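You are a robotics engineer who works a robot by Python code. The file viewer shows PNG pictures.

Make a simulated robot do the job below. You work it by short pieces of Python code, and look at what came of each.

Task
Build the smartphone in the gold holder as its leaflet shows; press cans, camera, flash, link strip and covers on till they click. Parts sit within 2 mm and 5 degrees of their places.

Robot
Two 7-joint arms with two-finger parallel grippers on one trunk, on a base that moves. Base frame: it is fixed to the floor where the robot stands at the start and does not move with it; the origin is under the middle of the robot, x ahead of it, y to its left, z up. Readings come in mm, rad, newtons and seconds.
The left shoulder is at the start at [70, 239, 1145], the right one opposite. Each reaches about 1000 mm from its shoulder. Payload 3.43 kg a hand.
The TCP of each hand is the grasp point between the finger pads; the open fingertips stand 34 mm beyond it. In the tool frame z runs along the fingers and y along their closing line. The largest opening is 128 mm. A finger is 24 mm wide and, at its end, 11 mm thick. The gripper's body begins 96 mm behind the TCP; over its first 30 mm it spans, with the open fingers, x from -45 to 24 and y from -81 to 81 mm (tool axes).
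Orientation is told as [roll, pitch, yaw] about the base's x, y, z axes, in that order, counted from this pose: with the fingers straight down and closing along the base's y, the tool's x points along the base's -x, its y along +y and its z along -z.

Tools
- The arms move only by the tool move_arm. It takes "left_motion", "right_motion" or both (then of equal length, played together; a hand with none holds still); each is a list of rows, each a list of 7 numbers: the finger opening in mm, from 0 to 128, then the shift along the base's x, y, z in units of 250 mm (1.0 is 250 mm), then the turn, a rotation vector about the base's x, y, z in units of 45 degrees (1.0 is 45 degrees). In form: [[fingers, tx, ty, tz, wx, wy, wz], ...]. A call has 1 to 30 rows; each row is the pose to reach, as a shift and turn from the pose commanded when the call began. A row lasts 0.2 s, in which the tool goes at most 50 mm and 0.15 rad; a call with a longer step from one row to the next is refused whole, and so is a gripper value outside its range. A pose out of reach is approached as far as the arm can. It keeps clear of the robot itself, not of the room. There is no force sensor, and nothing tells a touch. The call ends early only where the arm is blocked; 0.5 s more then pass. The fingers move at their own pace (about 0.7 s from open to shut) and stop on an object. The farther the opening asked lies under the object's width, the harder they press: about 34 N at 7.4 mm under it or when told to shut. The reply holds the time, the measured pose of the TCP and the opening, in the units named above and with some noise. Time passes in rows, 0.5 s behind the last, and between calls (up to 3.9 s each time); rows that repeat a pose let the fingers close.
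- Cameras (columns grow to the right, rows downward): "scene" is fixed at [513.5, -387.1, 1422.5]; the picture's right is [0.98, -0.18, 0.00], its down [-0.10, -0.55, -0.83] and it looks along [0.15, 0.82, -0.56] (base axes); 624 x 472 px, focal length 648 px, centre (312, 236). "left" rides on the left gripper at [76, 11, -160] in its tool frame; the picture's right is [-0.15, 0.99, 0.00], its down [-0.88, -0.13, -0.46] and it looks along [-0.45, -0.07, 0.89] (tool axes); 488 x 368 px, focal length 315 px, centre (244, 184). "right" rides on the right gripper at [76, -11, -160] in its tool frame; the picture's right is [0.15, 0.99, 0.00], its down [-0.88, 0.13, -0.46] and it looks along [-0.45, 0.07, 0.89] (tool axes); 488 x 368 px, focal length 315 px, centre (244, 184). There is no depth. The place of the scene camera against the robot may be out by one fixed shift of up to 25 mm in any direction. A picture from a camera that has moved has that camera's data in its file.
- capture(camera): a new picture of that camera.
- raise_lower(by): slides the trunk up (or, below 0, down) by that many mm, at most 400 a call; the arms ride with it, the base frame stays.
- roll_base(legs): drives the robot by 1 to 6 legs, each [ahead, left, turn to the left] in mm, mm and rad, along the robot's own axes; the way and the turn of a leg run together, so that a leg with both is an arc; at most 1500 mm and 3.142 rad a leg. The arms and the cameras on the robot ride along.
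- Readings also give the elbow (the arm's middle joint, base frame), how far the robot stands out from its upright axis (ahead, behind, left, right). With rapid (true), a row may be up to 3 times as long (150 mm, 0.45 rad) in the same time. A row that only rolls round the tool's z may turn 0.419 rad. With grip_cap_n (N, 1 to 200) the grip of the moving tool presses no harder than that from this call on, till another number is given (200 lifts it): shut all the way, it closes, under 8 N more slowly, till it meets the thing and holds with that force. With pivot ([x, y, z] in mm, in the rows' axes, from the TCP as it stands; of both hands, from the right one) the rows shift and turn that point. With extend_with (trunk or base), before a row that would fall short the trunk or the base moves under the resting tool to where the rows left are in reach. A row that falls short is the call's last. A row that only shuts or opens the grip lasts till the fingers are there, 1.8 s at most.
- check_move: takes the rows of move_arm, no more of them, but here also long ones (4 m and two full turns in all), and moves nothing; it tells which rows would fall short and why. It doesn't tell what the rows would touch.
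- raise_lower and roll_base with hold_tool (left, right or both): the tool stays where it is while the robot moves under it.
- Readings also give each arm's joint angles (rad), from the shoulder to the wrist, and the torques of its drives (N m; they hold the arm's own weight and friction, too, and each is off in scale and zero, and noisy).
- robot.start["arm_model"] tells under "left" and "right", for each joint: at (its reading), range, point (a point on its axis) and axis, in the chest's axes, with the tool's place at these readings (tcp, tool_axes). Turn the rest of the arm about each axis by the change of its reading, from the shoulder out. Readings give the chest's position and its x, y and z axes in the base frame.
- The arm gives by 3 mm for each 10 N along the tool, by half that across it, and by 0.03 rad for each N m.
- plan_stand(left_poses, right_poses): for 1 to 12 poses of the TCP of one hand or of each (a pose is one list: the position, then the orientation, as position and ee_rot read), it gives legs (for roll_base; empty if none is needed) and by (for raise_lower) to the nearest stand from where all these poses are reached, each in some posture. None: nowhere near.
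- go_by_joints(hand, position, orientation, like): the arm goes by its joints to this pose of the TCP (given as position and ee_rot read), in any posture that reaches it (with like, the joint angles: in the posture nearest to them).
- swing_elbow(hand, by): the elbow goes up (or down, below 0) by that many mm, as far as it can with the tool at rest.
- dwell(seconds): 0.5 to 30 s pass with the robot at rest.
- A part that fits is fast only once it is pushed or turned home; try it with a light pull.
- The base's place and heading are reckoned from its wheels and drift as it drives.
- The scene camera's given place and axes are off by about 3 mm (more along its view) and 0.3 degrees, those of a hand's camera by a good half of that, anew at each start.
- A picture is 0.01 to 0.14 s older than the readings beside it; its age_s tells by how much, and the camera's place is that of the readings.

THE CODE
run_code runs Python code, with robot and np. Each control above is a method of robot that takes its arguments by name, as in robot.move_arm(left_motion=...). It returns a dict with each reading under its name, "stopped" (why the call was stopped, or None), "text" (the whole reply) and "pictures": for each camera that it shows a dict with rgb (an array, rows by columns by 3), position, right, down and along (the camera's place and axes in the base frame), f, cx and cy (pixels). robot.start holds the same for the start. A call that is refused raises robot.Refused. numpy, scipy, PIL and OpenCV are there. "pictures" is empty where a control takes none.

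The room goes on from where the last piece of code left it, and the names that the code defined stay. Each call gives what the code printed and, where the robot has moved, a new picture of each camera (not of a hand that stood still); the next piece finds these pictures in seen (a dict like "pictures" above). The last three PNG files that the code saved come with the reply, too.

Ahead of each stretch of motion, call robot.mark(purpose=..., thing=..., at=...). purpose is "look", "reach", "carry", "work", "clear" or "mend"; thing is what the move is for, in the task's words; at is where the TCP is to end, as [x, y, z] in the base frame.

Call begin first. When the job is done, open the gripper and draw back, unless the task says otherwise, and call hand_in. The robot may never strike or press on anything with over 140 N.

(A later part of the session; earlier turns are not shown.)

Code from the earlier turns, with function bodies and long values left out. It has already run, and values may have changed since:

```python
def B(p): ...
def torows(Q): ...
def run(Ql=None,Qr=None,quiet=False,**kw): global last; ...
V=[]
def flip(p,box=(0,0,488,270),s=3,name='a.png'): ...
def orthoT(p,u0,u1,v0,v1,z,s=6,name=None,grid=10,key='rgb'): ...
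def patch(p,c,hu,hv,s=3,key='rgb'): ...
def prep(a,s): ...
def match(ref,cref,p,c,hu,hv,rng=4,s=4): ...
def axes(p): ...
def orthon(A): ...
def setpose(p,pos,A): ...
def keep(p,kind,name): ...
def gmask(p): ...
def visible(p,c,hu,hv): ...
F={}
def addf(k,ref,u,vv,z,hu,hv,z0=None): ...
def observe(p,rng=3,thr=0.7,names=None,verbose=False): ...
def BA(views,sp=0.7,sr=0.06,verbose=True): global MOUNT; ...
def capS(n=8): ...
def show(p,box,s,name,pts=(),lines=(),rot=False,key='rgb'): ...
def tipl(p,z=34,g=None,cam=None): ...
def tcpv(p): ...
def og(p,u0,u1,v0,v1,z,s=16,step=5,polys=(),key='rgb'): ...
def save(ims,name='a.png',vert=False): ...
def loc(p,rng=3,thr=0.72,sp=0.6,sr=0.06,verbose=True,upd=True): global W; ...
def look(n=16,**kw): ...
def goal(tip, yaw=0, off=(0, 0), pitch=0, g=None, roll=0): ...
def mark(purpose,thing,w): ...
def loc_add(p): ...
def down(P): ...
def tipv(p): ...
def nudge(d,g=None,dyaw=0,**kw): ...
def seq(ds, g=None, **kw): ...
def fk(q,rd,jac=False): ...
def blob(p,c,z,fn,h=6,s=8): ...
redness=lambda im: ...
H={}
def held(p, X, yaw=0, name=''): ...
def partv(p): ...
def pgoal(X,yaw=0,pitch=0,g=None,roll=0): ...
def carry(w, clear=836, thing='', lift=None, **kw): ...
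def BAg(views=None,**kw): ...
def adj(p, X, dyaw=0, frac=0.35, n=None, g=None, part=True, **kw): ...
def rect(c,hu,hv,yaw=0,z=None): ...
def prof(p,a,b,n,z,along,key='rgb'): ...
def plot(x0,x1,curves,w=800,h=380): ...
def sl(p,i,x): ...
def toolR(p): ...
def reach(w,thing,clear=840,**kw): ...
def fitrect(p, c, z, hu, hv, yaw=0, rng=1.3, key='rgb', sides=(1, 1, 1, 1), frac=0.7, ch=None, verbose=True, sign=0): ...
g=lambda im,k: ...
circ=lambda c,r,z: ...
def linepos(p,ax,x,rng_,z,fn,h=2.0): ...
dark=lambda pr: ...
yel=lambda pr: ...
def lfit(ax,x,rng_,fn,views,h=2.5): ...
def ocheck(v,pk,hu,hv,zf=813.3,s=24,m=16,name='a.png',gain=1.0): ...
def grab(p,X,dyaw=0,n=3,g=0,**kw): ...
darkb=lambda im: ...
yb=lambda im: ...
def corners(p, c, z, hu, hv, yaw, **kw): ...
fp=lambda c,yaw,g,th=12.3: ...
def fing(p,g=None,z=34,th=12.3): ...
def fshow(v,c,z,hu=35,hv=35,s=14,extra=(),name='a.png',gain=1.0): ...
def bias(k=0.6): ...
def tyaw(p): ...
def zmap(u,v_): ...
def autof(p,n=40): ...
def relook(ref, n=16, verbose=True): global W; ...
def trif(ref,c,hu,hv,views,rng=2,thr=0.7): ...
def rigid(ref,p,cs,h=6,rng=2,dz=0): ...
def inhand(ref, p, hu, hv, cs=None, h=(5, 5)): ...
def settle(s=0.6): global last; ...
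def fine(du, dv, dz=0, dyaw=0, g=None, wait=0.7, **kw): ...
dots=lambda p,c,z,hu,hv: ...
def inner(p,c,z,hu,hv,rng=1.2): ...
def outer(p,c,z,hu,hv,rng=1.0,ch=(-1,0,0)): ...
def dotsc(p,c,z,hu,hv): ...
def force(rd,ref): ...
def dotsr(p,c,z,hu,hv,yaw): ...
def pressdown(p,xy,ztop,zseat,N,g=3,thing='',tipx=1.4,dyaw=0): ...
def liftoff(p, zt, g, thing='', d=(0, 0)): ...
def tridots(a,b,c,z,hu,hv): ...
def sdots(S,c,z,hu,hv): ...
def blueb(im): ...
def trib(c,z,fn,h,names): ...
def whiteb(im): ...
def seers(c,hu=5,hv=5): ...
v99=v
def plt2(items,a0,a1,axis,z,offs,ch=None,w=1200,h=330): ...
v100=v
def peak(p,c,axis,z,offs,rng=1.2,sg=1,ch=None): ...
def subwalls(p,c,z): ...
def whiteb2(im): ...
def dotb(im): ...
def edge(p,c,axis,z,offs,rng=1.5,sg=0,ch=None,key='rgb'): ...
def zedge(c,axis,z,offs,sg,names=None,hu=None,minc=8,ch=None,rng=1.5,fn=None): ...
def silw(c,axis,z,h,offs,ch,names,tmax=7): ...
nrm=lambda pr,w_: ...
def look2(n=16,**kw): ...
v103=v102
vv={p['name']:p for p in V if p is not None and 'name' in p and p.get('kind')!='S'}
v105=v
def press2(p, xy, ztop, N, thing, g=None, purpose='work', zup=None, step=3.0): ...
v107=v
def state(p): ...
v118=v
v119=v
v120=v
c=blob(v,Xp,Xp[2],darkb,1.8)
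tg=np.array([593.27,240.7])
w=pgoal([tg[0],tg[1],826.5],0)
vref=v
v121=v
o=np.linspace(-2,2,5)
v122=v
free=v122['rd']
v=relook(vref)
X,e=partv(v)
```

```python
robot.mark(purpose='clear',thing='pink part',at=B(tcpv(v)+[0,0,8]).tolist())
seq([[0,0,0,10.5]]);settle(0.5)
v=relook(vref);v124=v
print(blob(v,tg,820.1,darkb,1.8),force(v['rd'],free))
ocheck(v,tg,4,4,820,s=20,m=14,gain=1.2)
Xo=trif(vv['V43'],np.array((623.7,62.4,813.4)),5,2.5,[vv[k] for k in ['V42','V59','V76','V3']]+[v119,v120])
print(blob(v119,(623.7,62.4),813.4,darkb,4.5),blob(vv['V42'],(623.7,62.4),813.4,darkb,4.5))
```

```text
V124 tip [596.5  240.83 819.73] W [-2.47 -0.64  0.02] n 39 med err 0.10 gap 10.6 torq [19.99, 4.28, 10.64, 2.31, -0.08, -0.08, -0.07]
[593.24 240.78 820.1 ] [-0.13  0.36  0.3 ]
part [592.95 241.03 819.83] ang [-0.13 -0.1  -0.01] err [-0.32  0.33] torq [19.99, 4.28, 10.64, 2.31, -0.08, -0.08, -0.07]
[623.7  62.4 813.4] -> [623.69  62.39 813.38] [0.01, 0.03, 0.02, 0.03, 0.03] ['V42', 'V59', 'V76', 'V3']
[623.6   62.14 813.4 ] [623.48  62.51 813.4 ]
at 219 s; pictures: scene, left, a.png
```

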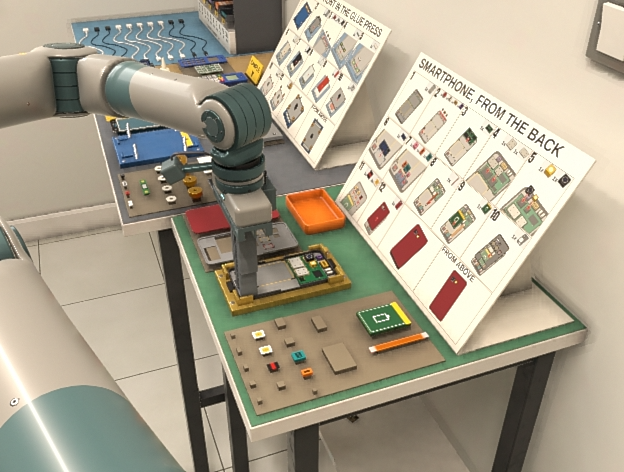

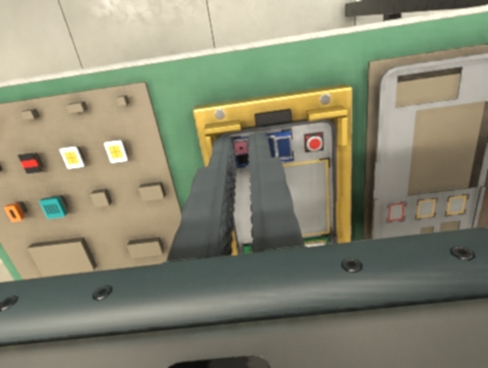

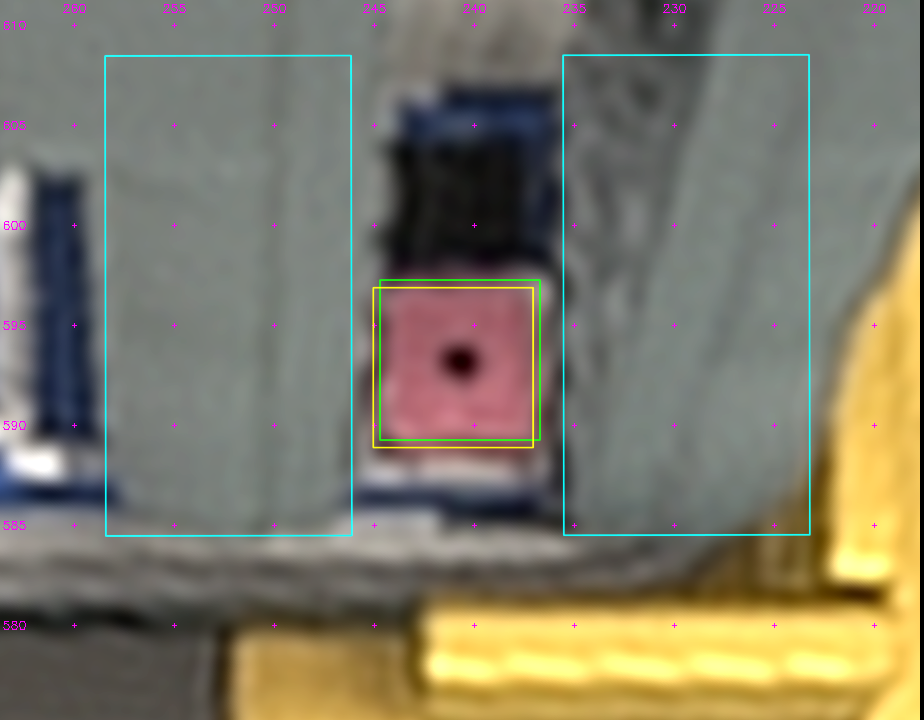

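```python
H.clear();W=np.array([-2.6,-1.7,-0.4])
w=goal([623.6,62.35,819.3],0,g=14)
Q=carry(w,840);mark('reach','orange part',w);run(Q,quiet=True,grip_cap_n=200);settle(0.7)
v=look2();v125=v;vpre=v
def darkr(im): 
    r=im[...,0].astype(float);return np.clip(np.percentile(r,70)-r,0,None)
def slot(p,c,z):
    im,_=patch(p,(c[0],c[1],z),5.8,2.6,8);w_=darkr(im);w_=np.clip((w_-0.3*w_.max())/(0.4*w_.max()),0,1)
    ii,jj=np.indices(w_.shape);i0=(w_*ii).sum()/w_.sum();j0=(w_*jj).sum()/w_.sum()
    th=0.5*np.arctan2(2*(w_*(ii-i0)*(jj-j0)).sum(),(w_*((ii-i0)**2-(jj-j0)**2)).sum())
    return np.array([c[0]+5.8-i0/8,c[1]+2.6-j0/8,z]),np.degrees(th)
print(slot(v,(623.6,62.35),813.4),slot(v119,(623.6,62.35),813.4))
fitrect(v,(623.6,62.35),813.4,6.8,4)
fshow(v,(623.6,62.35),813.4,22,26,16)
```

```text
V125 tip [622.99  62.69 819.66] W [-3.08 -1.28 -0.05] dcam [-0.83  0.55 -0.08] [-0.    0.01  0.02] tcpread-vis [ 1.24 -0.2   0.55] rot [-0.13  0.22  0.08] gap 14.4
    sim1:0.05 sim2:0.01 sd:0.33 orange:0.10 matNR:0.45 ped_ear:0.08
(array([623.86,  62.33, 813.4 ]), np.float64(-0.03774094190788967)) (array([623.68,  62.26, 813.4 ]), np.float64(1.1347202622474086))
   V125 edges [6.66 7.64 4.54 4.31] centre [623.11  62.47] size 14.295441 8.857862
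at 222 s; pictures: scene, left, a.png
```

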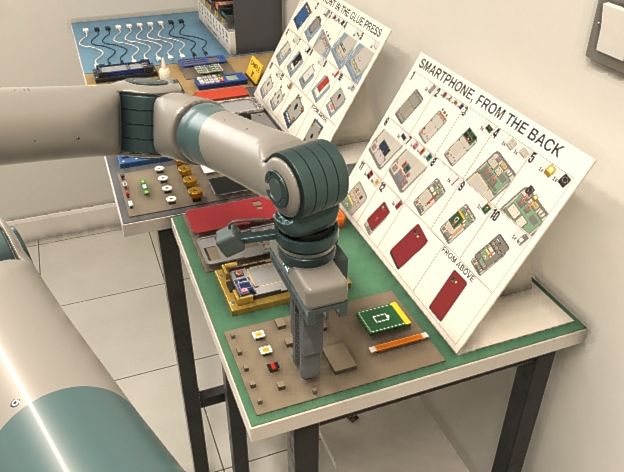

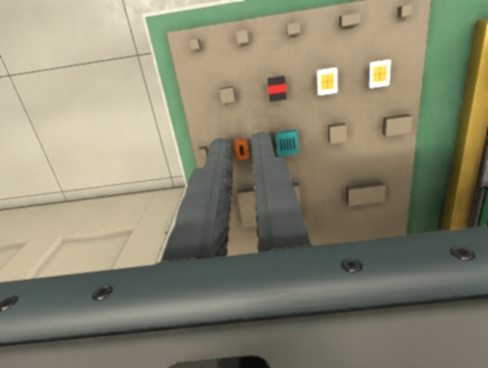

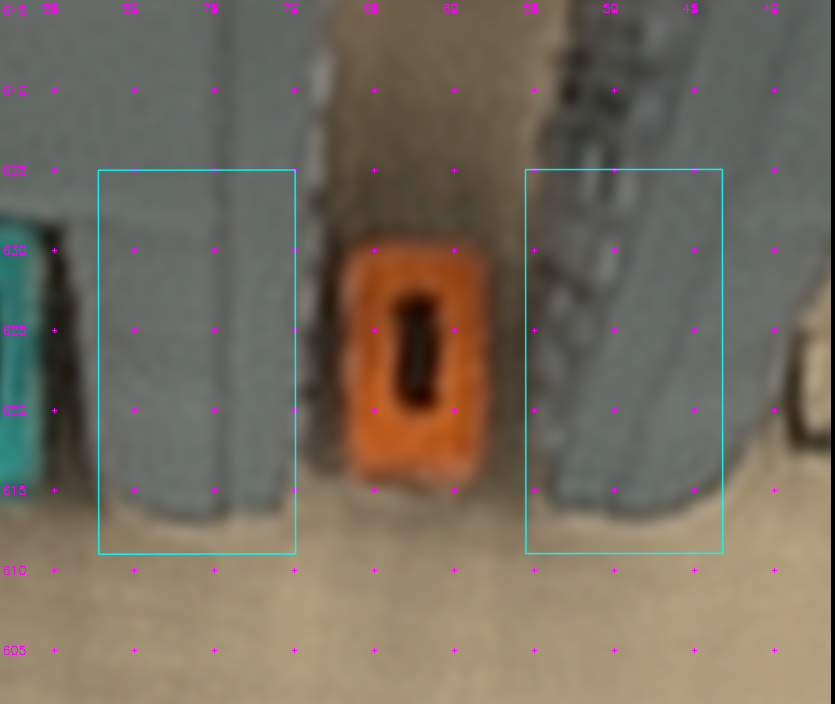

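```python
W0=np.array([-2.7,-1.5,-0.2])
X=np.array([623.6,62.35,812.8])+bias(0.5)
robot.mark(purpose='reach',thing='orange part',at=B(X+[0,0,34]).tolist())
r=grab(v,X,0,4,grip_cap_n=10);settle(0.6)
F['orange']['alive']=False
v=relook(v125);v126=v
q=match(v125,np.array((623.7,62.35,813.4)),v,np.array((623.7,62.35,813.4)),5.5,1.8,2);print(q)
print(slot(v,(623.7,62.35),813.4))
save([np.clip(og(p,611,637,52,73,813.4,24)*g_,0,255).astype(np.uint8) for p,g_ in ((v125,1),(v126,1.4))])
```

```text
V126 tip [623.39  61.9  812.21] W [-3.21 -2.15 -0.71] n 36 med err 0.12 gap 6.7 torq [26.12, 0.54, 10.74, 2.65, -0.09, -0.12, -0.05]
(array([242.27, 153.56]), 0.9120184183120728, array([-0.21, -0.36,  0.  ]))
(array([623.65,  62.05, 813.4 ]), np.float64(0.2648186782881263))
at 224 s; pictures: scene, left, a.png
```

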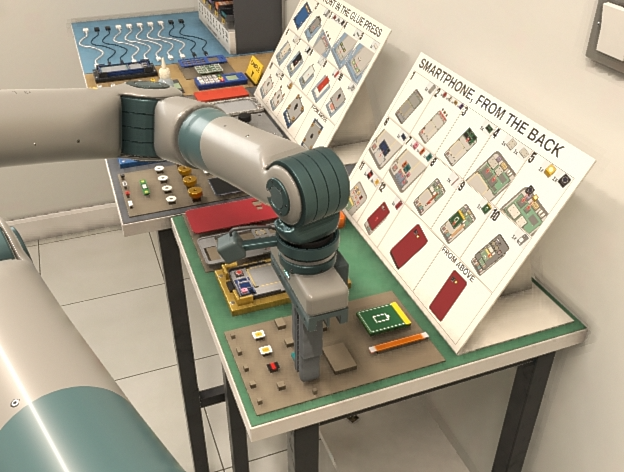

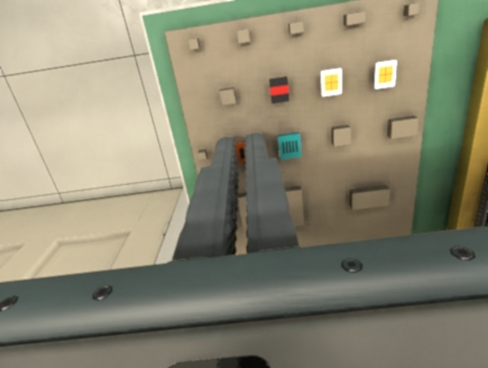

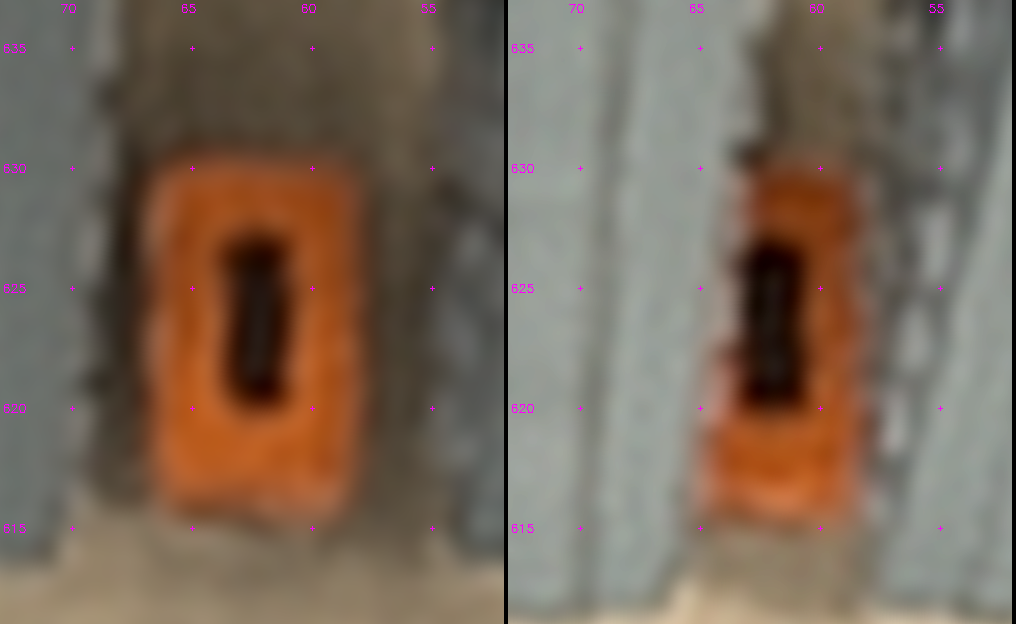

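```python
held(v,[623.52,61.98,813.4],0,'orange');H['size']=(6.7,4)
W0=np.array([-2.3,-0.9,-0.1]);W=W0.copy()
tg=np.array([598.05,268.8])
w=pgoal([tg[0],tg[1],826.0],0)
mark('carry','orange part',w)
run(carry(w,840),quiet=True);settle(0.7)
v=look2();vref=v;v127=v
X,e=partv(v);print(slot(v,X,X[2]),blob(v,(593.25,240.8),820.1,darkb,1.8))
ocheck(v,tg,6.7,4,817.3,s=15,m=24,gain=1.2)
```

```text
in hand at [-0.13  0.09 32.81]
V127 tip [597.15 269.11 825.7 ] W [-3.09 -0.54  0.79] dcam [-0.89  1.5  -0.02] [-0.02  0.03  0.04] tcpread-vis [1.85 0.08 0.5 ] rot [ 0.07 -0.03  0.09] gap 6.7
    sim1:0.24 sim2:0.04 teal:0.13 sdpk:0.14 simpk:0.29 matNL:0.05 holdNL:0.21 simpk2:0.25 simpk1:0.06 sdpk1:0.07
(array([597.44, 269.28, 826.89]), np.float64(-0.1359049645156042)) [593.11 240.79 820.1 ]
part [597.28 269.2  826.89] ang [-0.33 -0.07 -0.01] err [-0.77  0.4 ] torq [19.72, 4.56, 10.71, 2.07, -0.1, -0.14, -0.06]
at 228 s; pictures: scene, left, a.png
```

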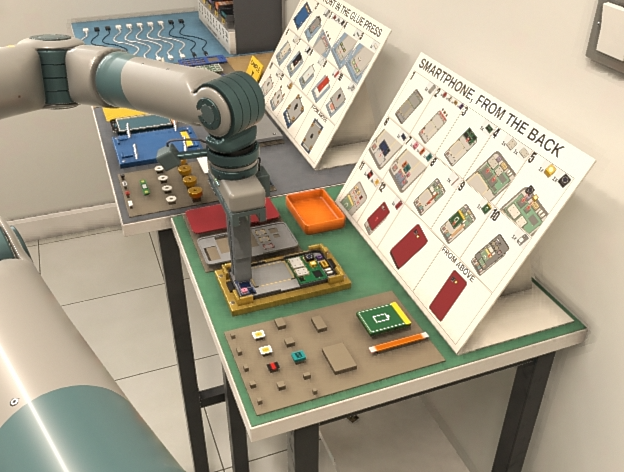

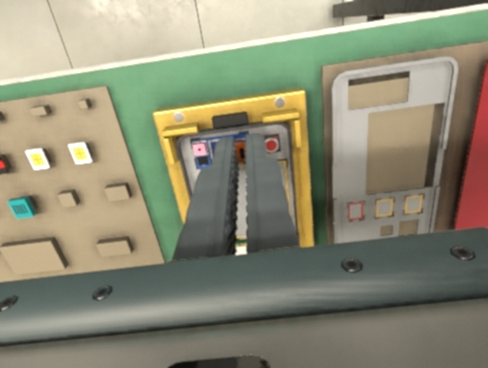

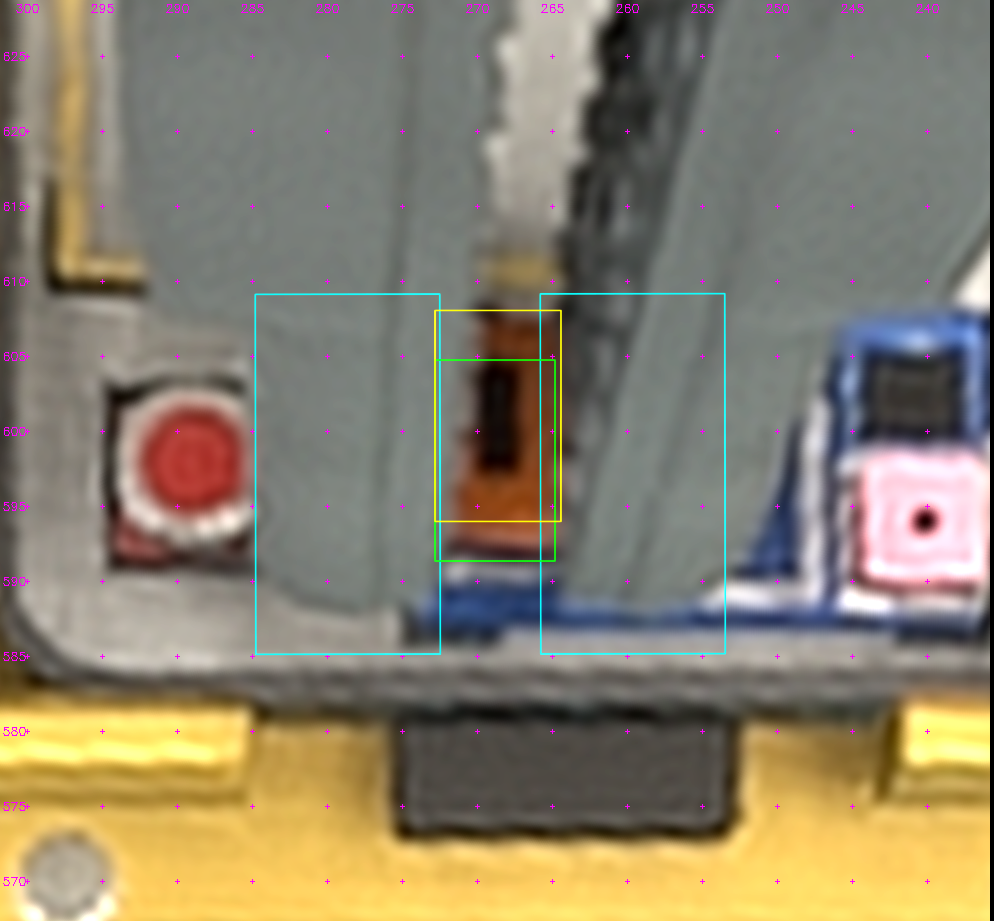

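```python
tg=np.array([597.97,268.8])
X=np.r_[tg,822.6]+bias(0.5)
adj(v,X,0);settle(0.6)
v=relook(vref);v128=v
ocheck(v,tg,6.7,4,817.3,s=20,m=12,gain=1.2)
```

```text
V128 tip [597.9  268.94 821.18] W [-2.63 -0.49  0.12] n 39 med err 0.09 gap 6.7 torq [19.01, 5.17, 10.86, 2.07, -0.09, -0.13, -0.06]
part [598.03 269.02 822.37] ang [-0.33 -0.06 -0.02] err [0.06 0.22] torq [19.01, 5.17, 10.86, 2.07, -0.09, -0.13, -0.06]
at 229 s; pictures: scene, left, a.png
```

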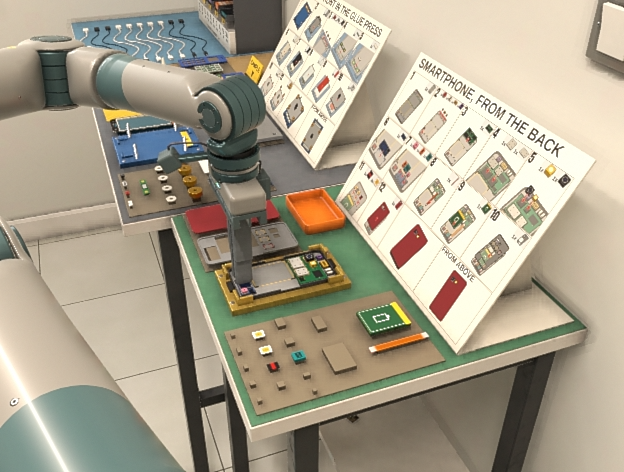

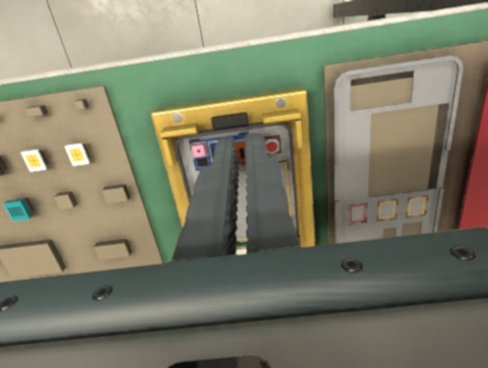

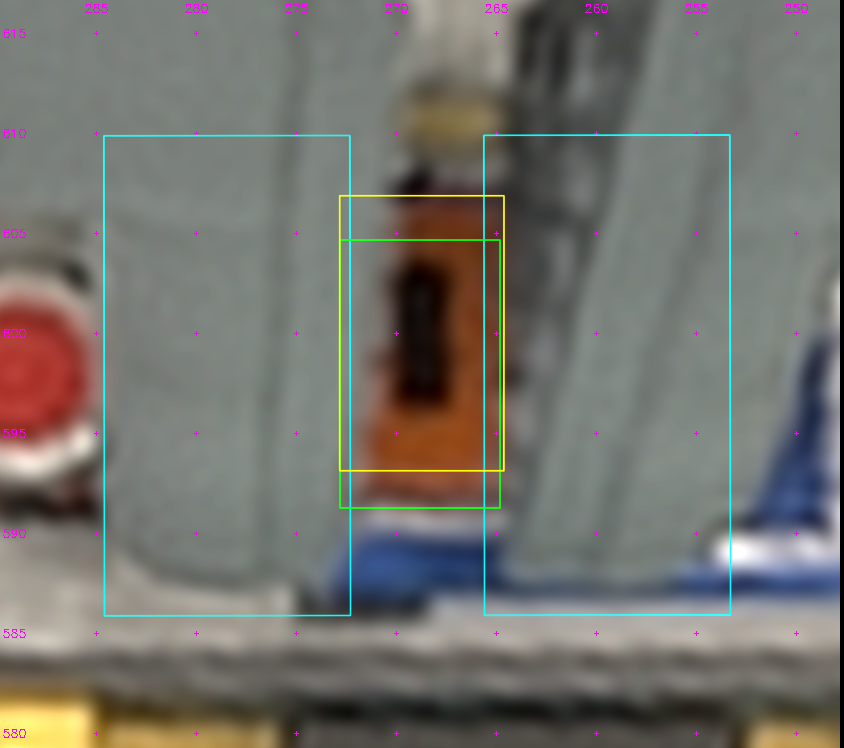

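```python
free=v128['rd']
seq([[-0.05,-0.1,-0.8],[-0.05,-0.1,-1.8]]);settle(0.5)
v=relook(vref);v129=v
X,e=partv(v);print(X,force(v['rd'],free))
if np.abs(X[:2]-tg).max()<0.5 and X[2]<821.3:
    robot.mark(purpose='clear',thing='orange part',at=B(tcpv(v)+[0,0,8]).tolist())
    seq([[0,0,0,12]]);settle(0.5)
    v=relook(vref);v130=v
    print(slot(v,tg,820.2))
ocheck(v,tg,6.7,4,820.2,s=20,m=12,gain=1.2)
```

```text
V129 tip [598.41 268.82 819.72] W [-2.08 -0.52  0.45] n 39 med err 0.08 gap 6.7 torq [19.54, 4.49, 10.85, 2.17, -0.1, -0.13, -0.04]
[598.55 268.9  820.91] [-0.03  0.2  -0.53]
part [598.55 268.9  820.91] ang [-0.32 -0.09 -0.01] err [0.58 0.1 ] torq [19.54, 4.49, 10.85, 2.17, -0.1, -0.13, -0.04]
at 231 s; pictures: scene, a.png
```

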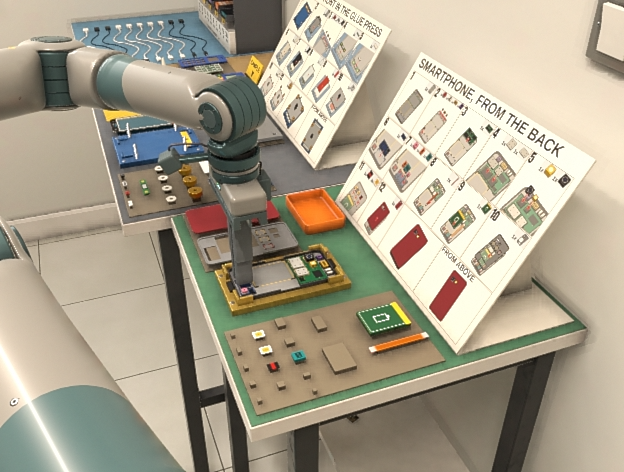

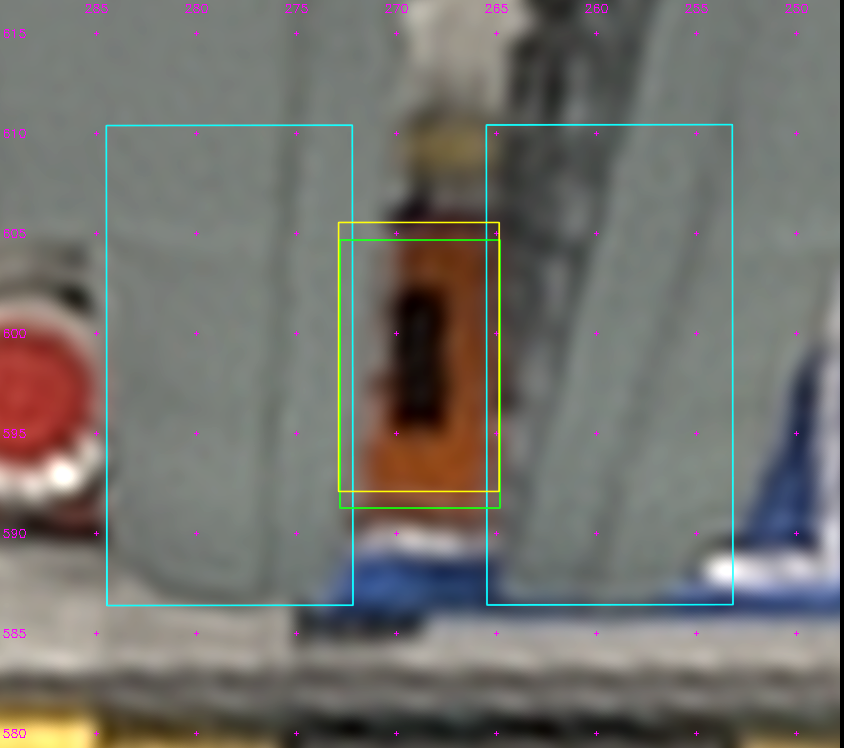

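```python
print(blob(v129,(593.25,240.8),820.1,darkb,1.8))
robot.mark(purpose='clear',thing='orange part',at=B(tcpv(v)+[0,0,8]).tolist())
seq([[0,0,0,12]]);settle(0.5)
v=relook(vref);v130=v
print(slot(v,tg,820.2),blob(v,(593.25,240.8),820.1,darkb,1.8))
ocheck(v,tg,6.7,4,820.2,s=15,m=24,gain=1.2)
Xt=trif(vv['V43'],np.array((623.7,93.3,813.4)),5,5,[vv[k] for k in ['V42','V59','V76','V3']]+[v119,v125,v99,v127])
fitrect(vv['V43'],(623.7,93.3),813.4,8.3,7.1);fitrect(v99,(623.7,93.3),813.4,8.3,7.1)
```

```text
[593.26 240.82 820.1 ]
V130 tip [598.2  268.93 819.36] W [-2.23 -0.37  0.1 ] n 38 med err 0.10 gap 12.0 torq [19.29, 5.21, 10.74, 2.26, -0.09, -0.14, -0.06]
(array([598.7 , 268.95, 820.2 ]), np.float64(-0.4227108028953662)) [593.19 240.88 820.1 ]
part [598.34 269.02 820.55] ang [-0.38  0.02 -0.01] err [0.37 0.22] torq [19.29, 5.21, 10.74, 2.26, -0.09, -0.14, -0.06]
[623.7  93.3 813.4] -> [623.72  93.29 813.36] [0.02, 0.03, 0.03, 0.03, 0.04, 0.09, 0.06] ['V42', 'V76', 'V3', 'V119', 'V99', 'V127']
   V43 edges [8.07 8.22 7.21 7.14] centre [623.62  93.33] size 16.289413 14.354502
   V99 edges [8.3  8.15 7.06 6.89] centre [623.77  93.38] size 16.449915 13.950666
at 232 s; pictures: scene, left, a.png
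```

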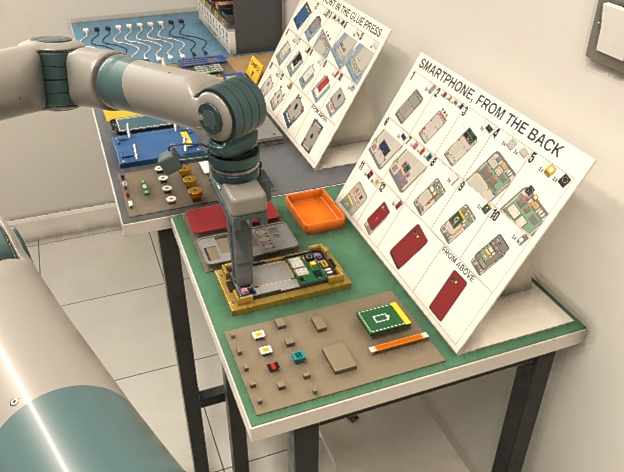

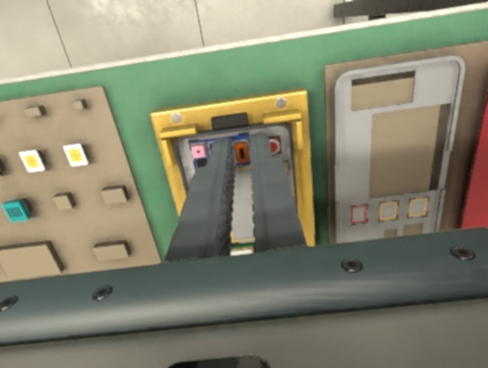

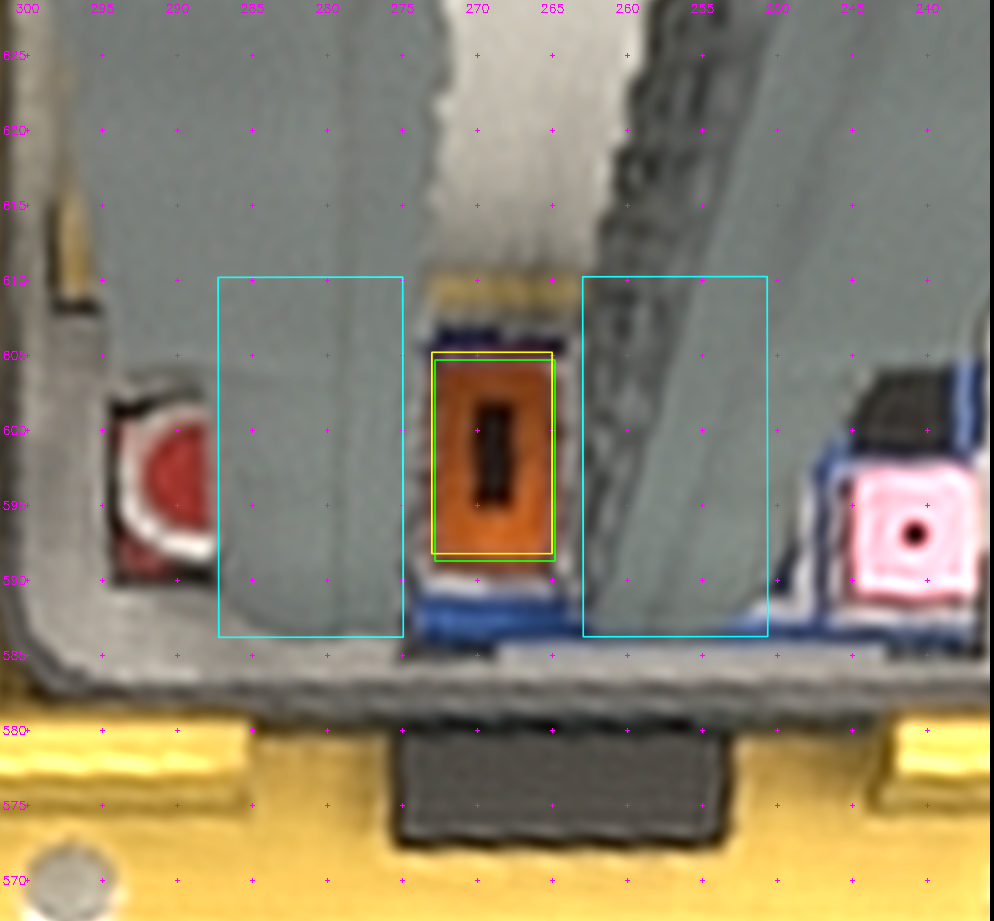

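```python
H.clear();W0=np.array([-2.8,-1.6,-0.3]);W=W0.copy()
w=goal([623.7,93.3,819.3],0,g=20)
Q=carry(w,840);mark('reach','teal part',w);run(Q,quiet=True,grip_cap_n=200);settle(0.7)
v=look2();v131=v;vpre=v
q=match(vv['V43'],np.array((623.7,93.33,813.4)),v,np.array((623.7,93.33,813.4)),6,5,2);print(q)
fitrect(v,(623.7,93.3),813.4,8.2,7.1)
fshow(v,(623.7,93.3),813.4,22,28,16)
```

```text
V131 tip [623.58  93.56 819.73] W [-2.82 -1.35  0.13] dcam [0.23 0.89 0.36] [-0.    0.    0.01] tcpread-vis [1.8  0.85 0.77] rot [0.03 0.17 0.06] gap 19.6
    sim1:0.15 sim2:0.08 sd:0.36 teal:0.13 matNR:0.13 ped_ear:0.29
(array([241.85, 149.63]), 0.9333741068840027, array([ 0.04, -0.01,  0.  ]))
   V131 edges [7.95 9.42 7.29 7.25] centre [622.96  93.32] size 17.371445 14.538462
at 235 s; pictures: scene, left, a.png
```

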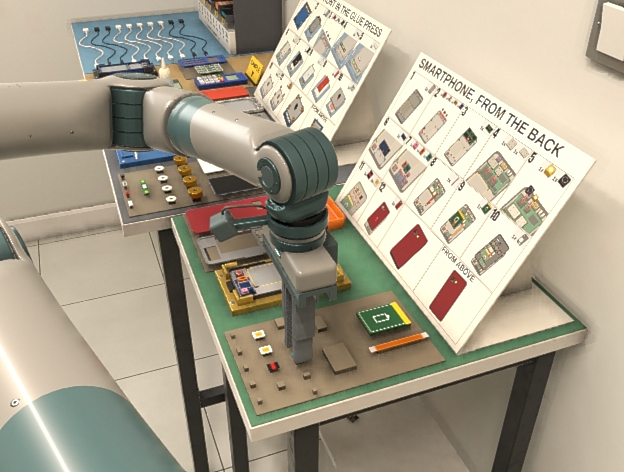

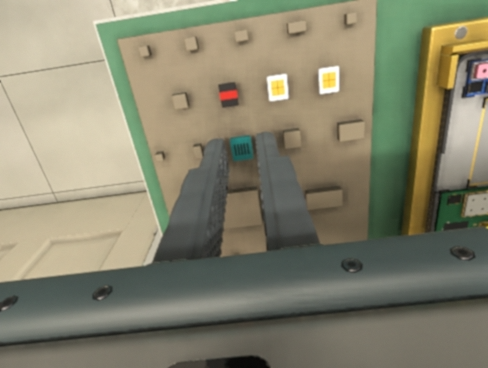

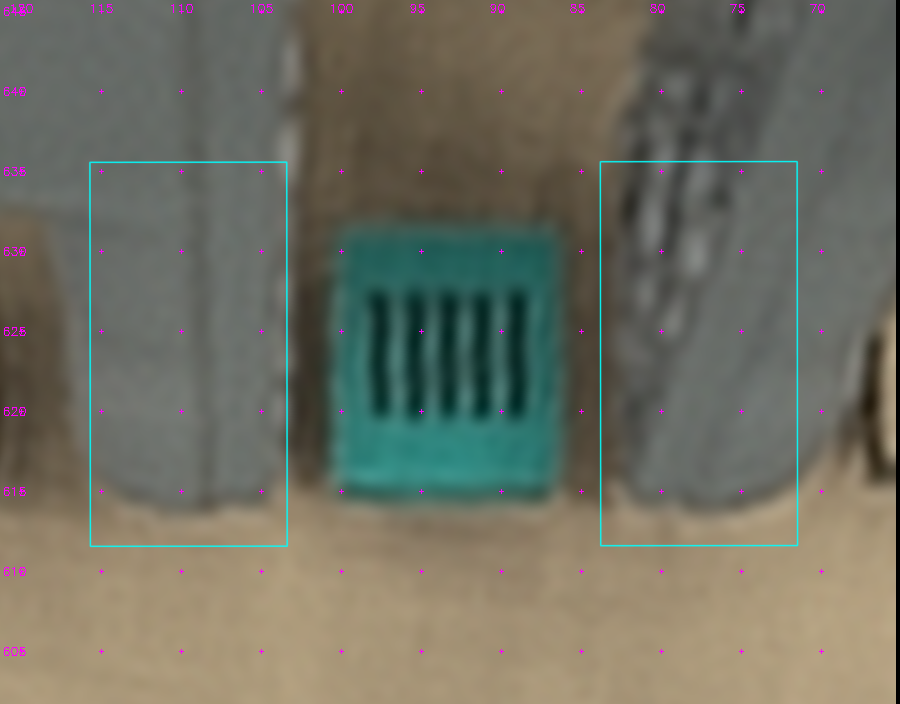

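```python
X=np.array([623.65,93.33,813.2])+bias(0.5)
robot.mark(purpose='reach',thing='teal part',at=B(X+[0,0,34]).tolist())
r=grab(v,X,0,4,grip_cap_n=10);settle(0.6)
F['teal']['alive']=False
v=relook(v131);v132=v
q=match(v131,np.array((623.65,93.33,813.4)),v,np.array((623.65,93.33,813.4)),5.5,4.5,2);print(q)
save([np.clip(og(p,609,639,80,106,813.4,20)*g_,0,255).astype(np.uint8) for p,g_ in ((v131,1.2),(v132,1.4))])
```

```text
V132 tip [623.99  92.92 813.33] W [-2.41 -1.85  0.04] n 38 med err 0.07 gap 13.3 torq [24.94, 1.25, 10.58, 2.76, -0.05, -0.11, -0.05]
(array([242.27, 152.03]), 0.8369515538215637, array([-0.17, -0.23,  0.  ]))
at 237 s; pictures: scene, left, a.png
```

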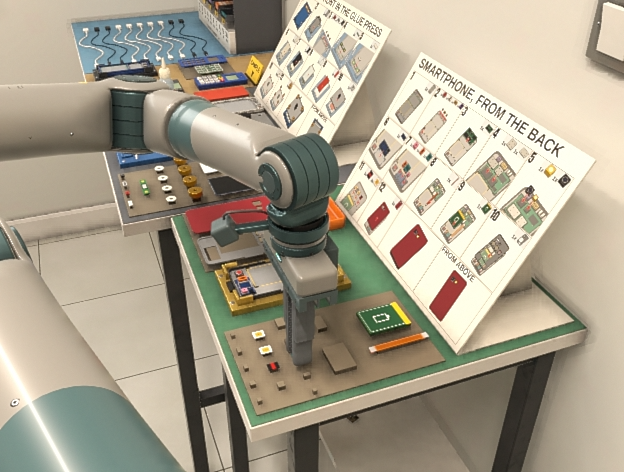

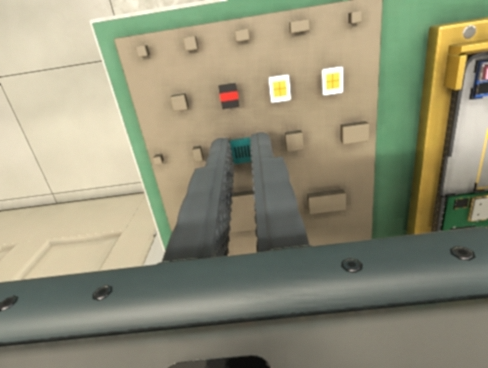

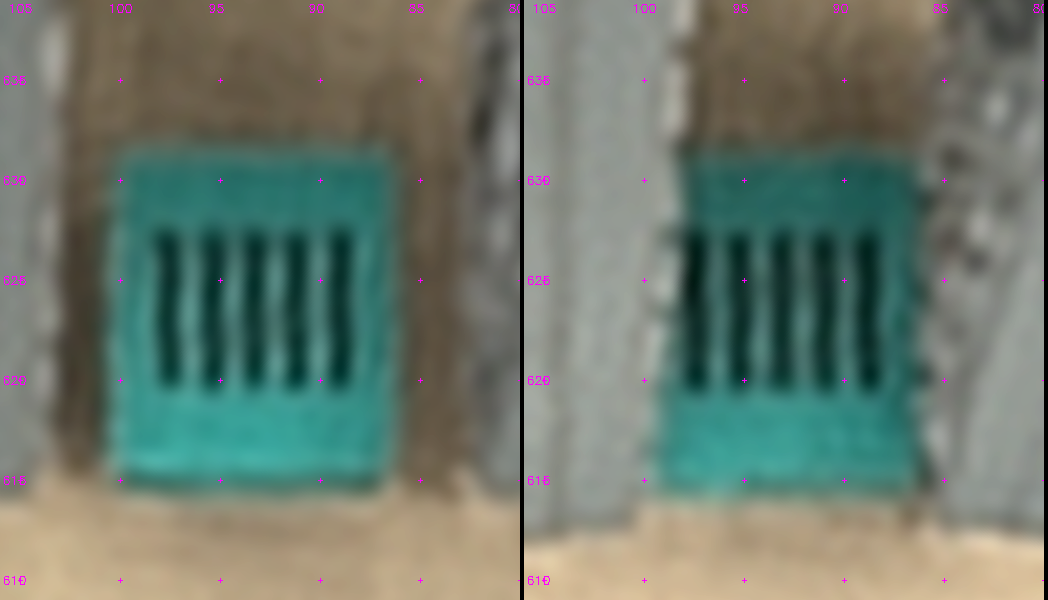

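```python
held(v,[623.42,93.1,813.4],0,'teal');H['size']=(8.2,7.1)
W0=np.array([-2.4,-0.75,0.2]);W=W0.copy()
tg=np.array([598.1,255.1])
w=pgoal([tg[0],tg[1],826.5],0)
mark('carry','teal part',w)
run(carry(w,840),quiet=True);settle(0.7)
v=look2();vref=v;v133=v
o=np.linspace(-3,3,7)
for p in (v121,v127,v130,v133): print(p['name'],[round(peak(p,(588.9,vv_),'U',817.2,o*0.6),2) for vv_ in (252,258)],[ (q and (round(q[1],2),q[2][:2].round(2).tolist())) for cc,hu,hv in [((571.5,229.8,810.7),4,4),((571.6,297.7,810),4,4),((577,264,814),5,13)] for q in [match(v121,np.array(cc),p,np.array(cc),hu,hv,2)]])
ocheck(v,tg,8.2,7.1,817.3,s=15,m=20,gain=1.2)
```

```text
in hand at [ 0.57  0.18 33.93]
V133 tip [599.73 254.74 827.1 ] W [-1.17 -0.92  0.87] dcam [-0.91  1.69 -0.53] [-0.04  0.03  0.03] tcpread-vis [ 1.18  0.48 -0.5 ] rot [-0.03  0.29  0.06] gap 13.3
    sim1:0.24 sim2:0.15 sd:0.21 sdpk:0.05 simpk:0.17 matNL:0.10 holdNL:0.34 simpk2:0.23 simpk1:0.02 sdpk1:0.08
V121 [np.float64(588.97), np.float64(589.1)] [(1.0, [0.04, -0.0]), (1.0, [0.04, -0.0]), (1.0, [-0.02, 0.0])]
V127 [np.float64(589.06), np.float64(588.9)] [(0.94, [0.15, 0.01]), (0.94, [0.02, -0.09]), (0.97, [-0.01, 0.13])]
V130 [np.float64(588.79), np.float64(589.23)] [(0.93, [0.13, -0.04]), (0.94, [0.01, -0.08]), (0.98, [-0.03, 0.08])]
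V133 [np.float64(589.16), np.float64(589.19)] [(0.93, [0.15, -0.05]), (0.96, [-0.01, -0.08]), (0.98, [-0.0, 0.01])]
part [599.16 254.92 827.17] ang [ 0.    0.02 -0.01] err [ 1.06 -0.18] torq [20.3, 4.16, 10.82, 2.11, -0.08, -0.13, -0.06]
at 240 s; pictures: scene, left, a.png
```

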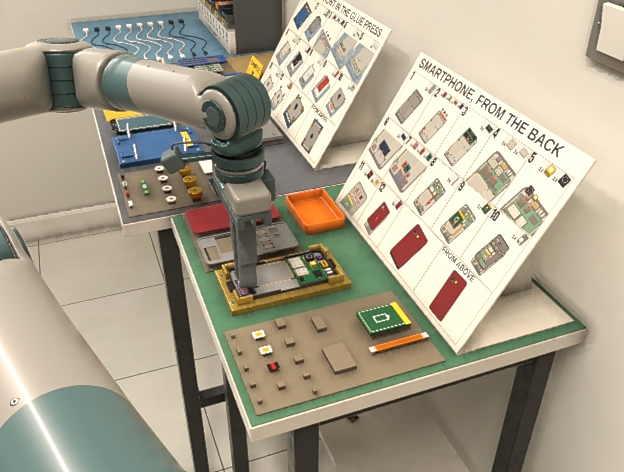

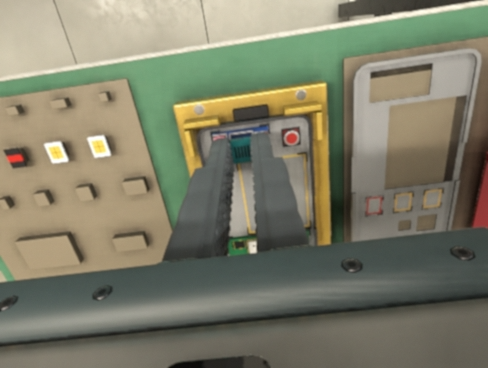

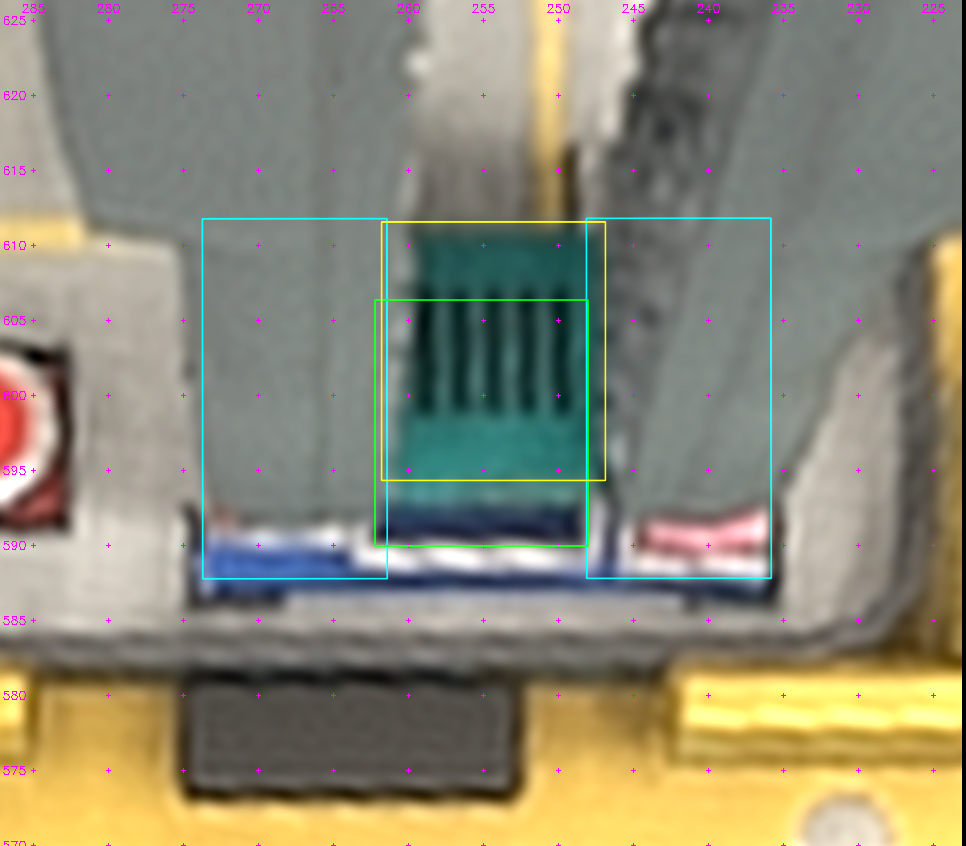

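```python
X=np.r_[tg,822.0]+bias(0.5)
adj(v,X,0);settle(0.6)
v=relook(vref);v134=v
ocheck(v,tg,8.2,7.1,817.3,s=18,m=12,gain=1.2)
```

```text
V134 tip [598.39 255.16 821.5 ] W [-2.09 -0.59  0.11] n 38 med err 0.09 gap 13.3 torq [19.63, 4.3, 10.77, 2.23, -0.08, -0.13, -0.05]
part [597.82 255.34 821.57] ang [-0.   -0.01  0.01] err [-0.28  0.24] torq [19.63, 4.3, 10.77, 2.23, -0.08, -0.13, -0.05]
at 242 s; pictures: scene, left, a.png
```

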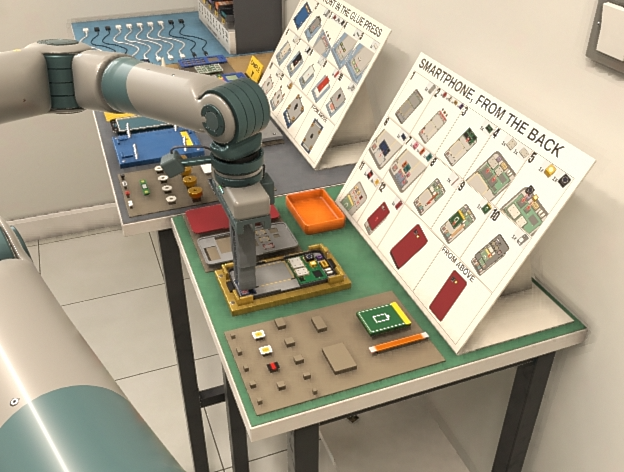

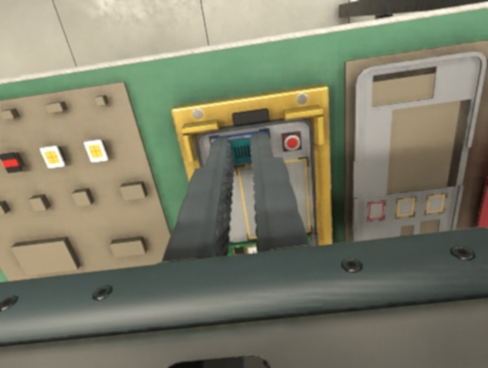

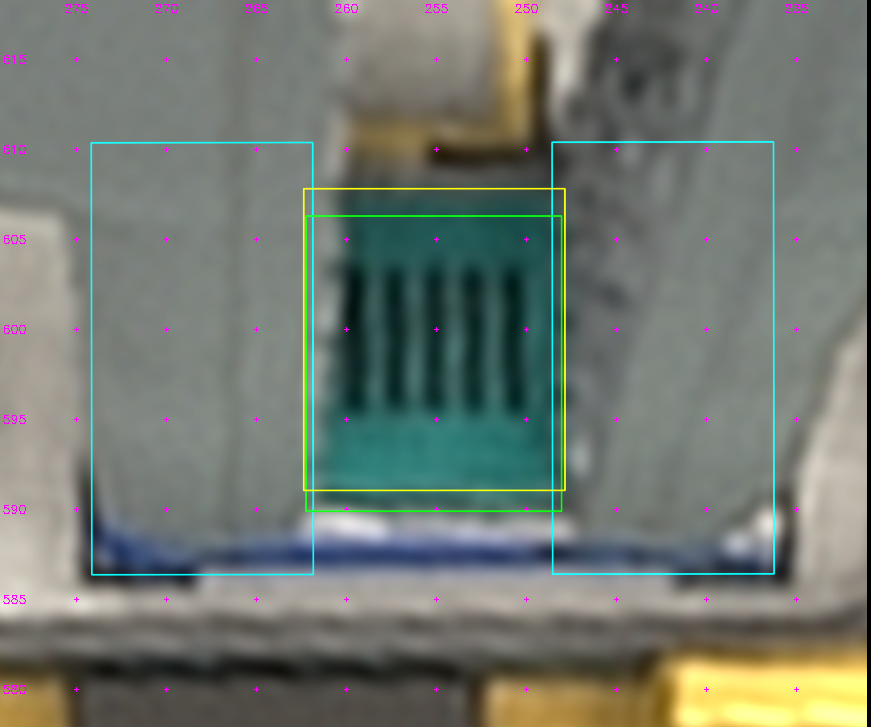

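```python
robot.mark(purpose='clear',thing='teal part',at=B(tcpv(v)+[0,0,5]).tolist())
seq([[0,0,0,17.5],[0,0,1.5,17.5],[0,0,4,17.5]]);settle(0.5)
v=relook(vref);v135=v
q=match(v131,np.array((623.55,93.3,813.4)),v,np.array((598.0,255.2,820.2)),5.5,4.5,2);print(q)
ocheck(v,tg,8.2,7.1,820.2,s=18,m=14,gain=1.2)
```

```text
V135 tip [598.35 255.23 825.46] W [-2.07 -0.5   0.07] n 40 med err 0.09 gap 17.2 torq [20.0, 5.0, 10.61, 2.19, -0.12, -0.11, -0.05]
(array([242.2 , 149.25]), 0.915067732334137, array([-0.14,  0.11,  0.  ]))
part [597.78 255.41 825.54] ang [-0.04  0.08  0.  ] err [-0.32  0.31] torq [20.0, 5.0, 10.61, 2.19, -0.12, -0.11, -0.05]
at 243 s; pictures: scene, left, a.png
```

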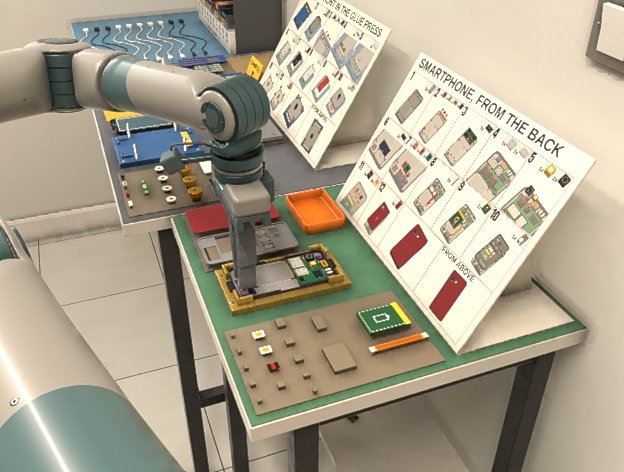

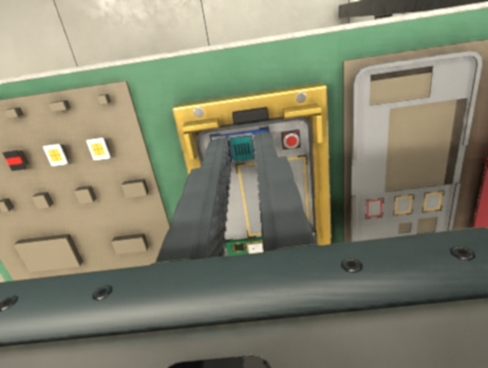

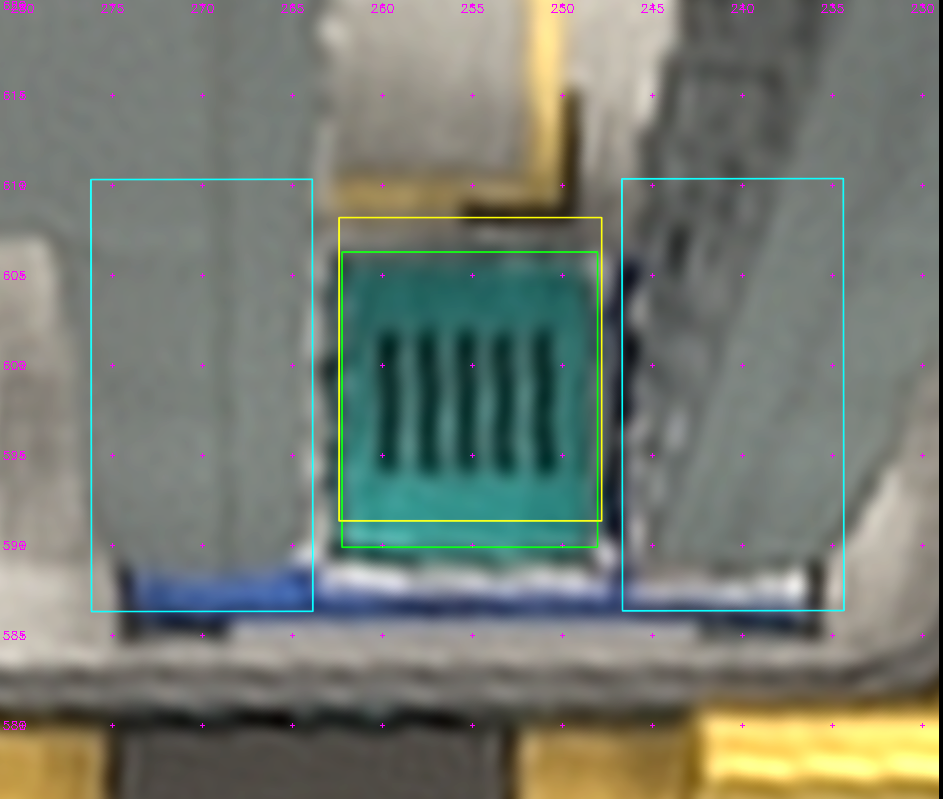

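```python
H.clear()
vv={p['name']:p for p in V if p is not None and 'name' in p and p.get('kind')!='S'}
seers((719,71.5,811),5,5);seers((798,71.5,811),5,5)
def rot90(im): return np.ascontiguousarray(np.rot90(im,-1))
save([og(p,708,810,58,86,810.8,10) for p in (v99,v100,vv['V24'],vv['V29'] if False else vv['V42'])],'a.png')
save([og(p,592,694,226,254,817.0,10) for p in (v105,v107,v103,v118)],'b.png')
```

```text
[('V3', 572, 209, 1042), ('V32', 642, 106, 1013), ('V33', 642, 108, 1004), ('V34', 642, 106, 999), ('V42', 598, 93, 1013), ('V43', 599, 92, 1004), ('V62', 615, 270, 1020), ('V71', 612, 269, 1016), ('V75', 613, 269, 1022), ('V99', 662, 76, 1013), ('V100', 663, 76, 1004)]
[('V24', 646, 257, 1019), ('V25', 646, 256, 1013), ('V26', 646, 257, 1013), ('V32', 642, 106, 1013), ('V33', 642, 108, 1004), ('V34', 642, 106, 999), ('V86', 635, 279, 1019), ('V91', 636, 281, 1021), ('V94', 635, 297, 1021), ('V98', 636, 297, 1022), ('V99', 662, 76, 1013)]
at 243 s; pictures: a.png, b.png
```

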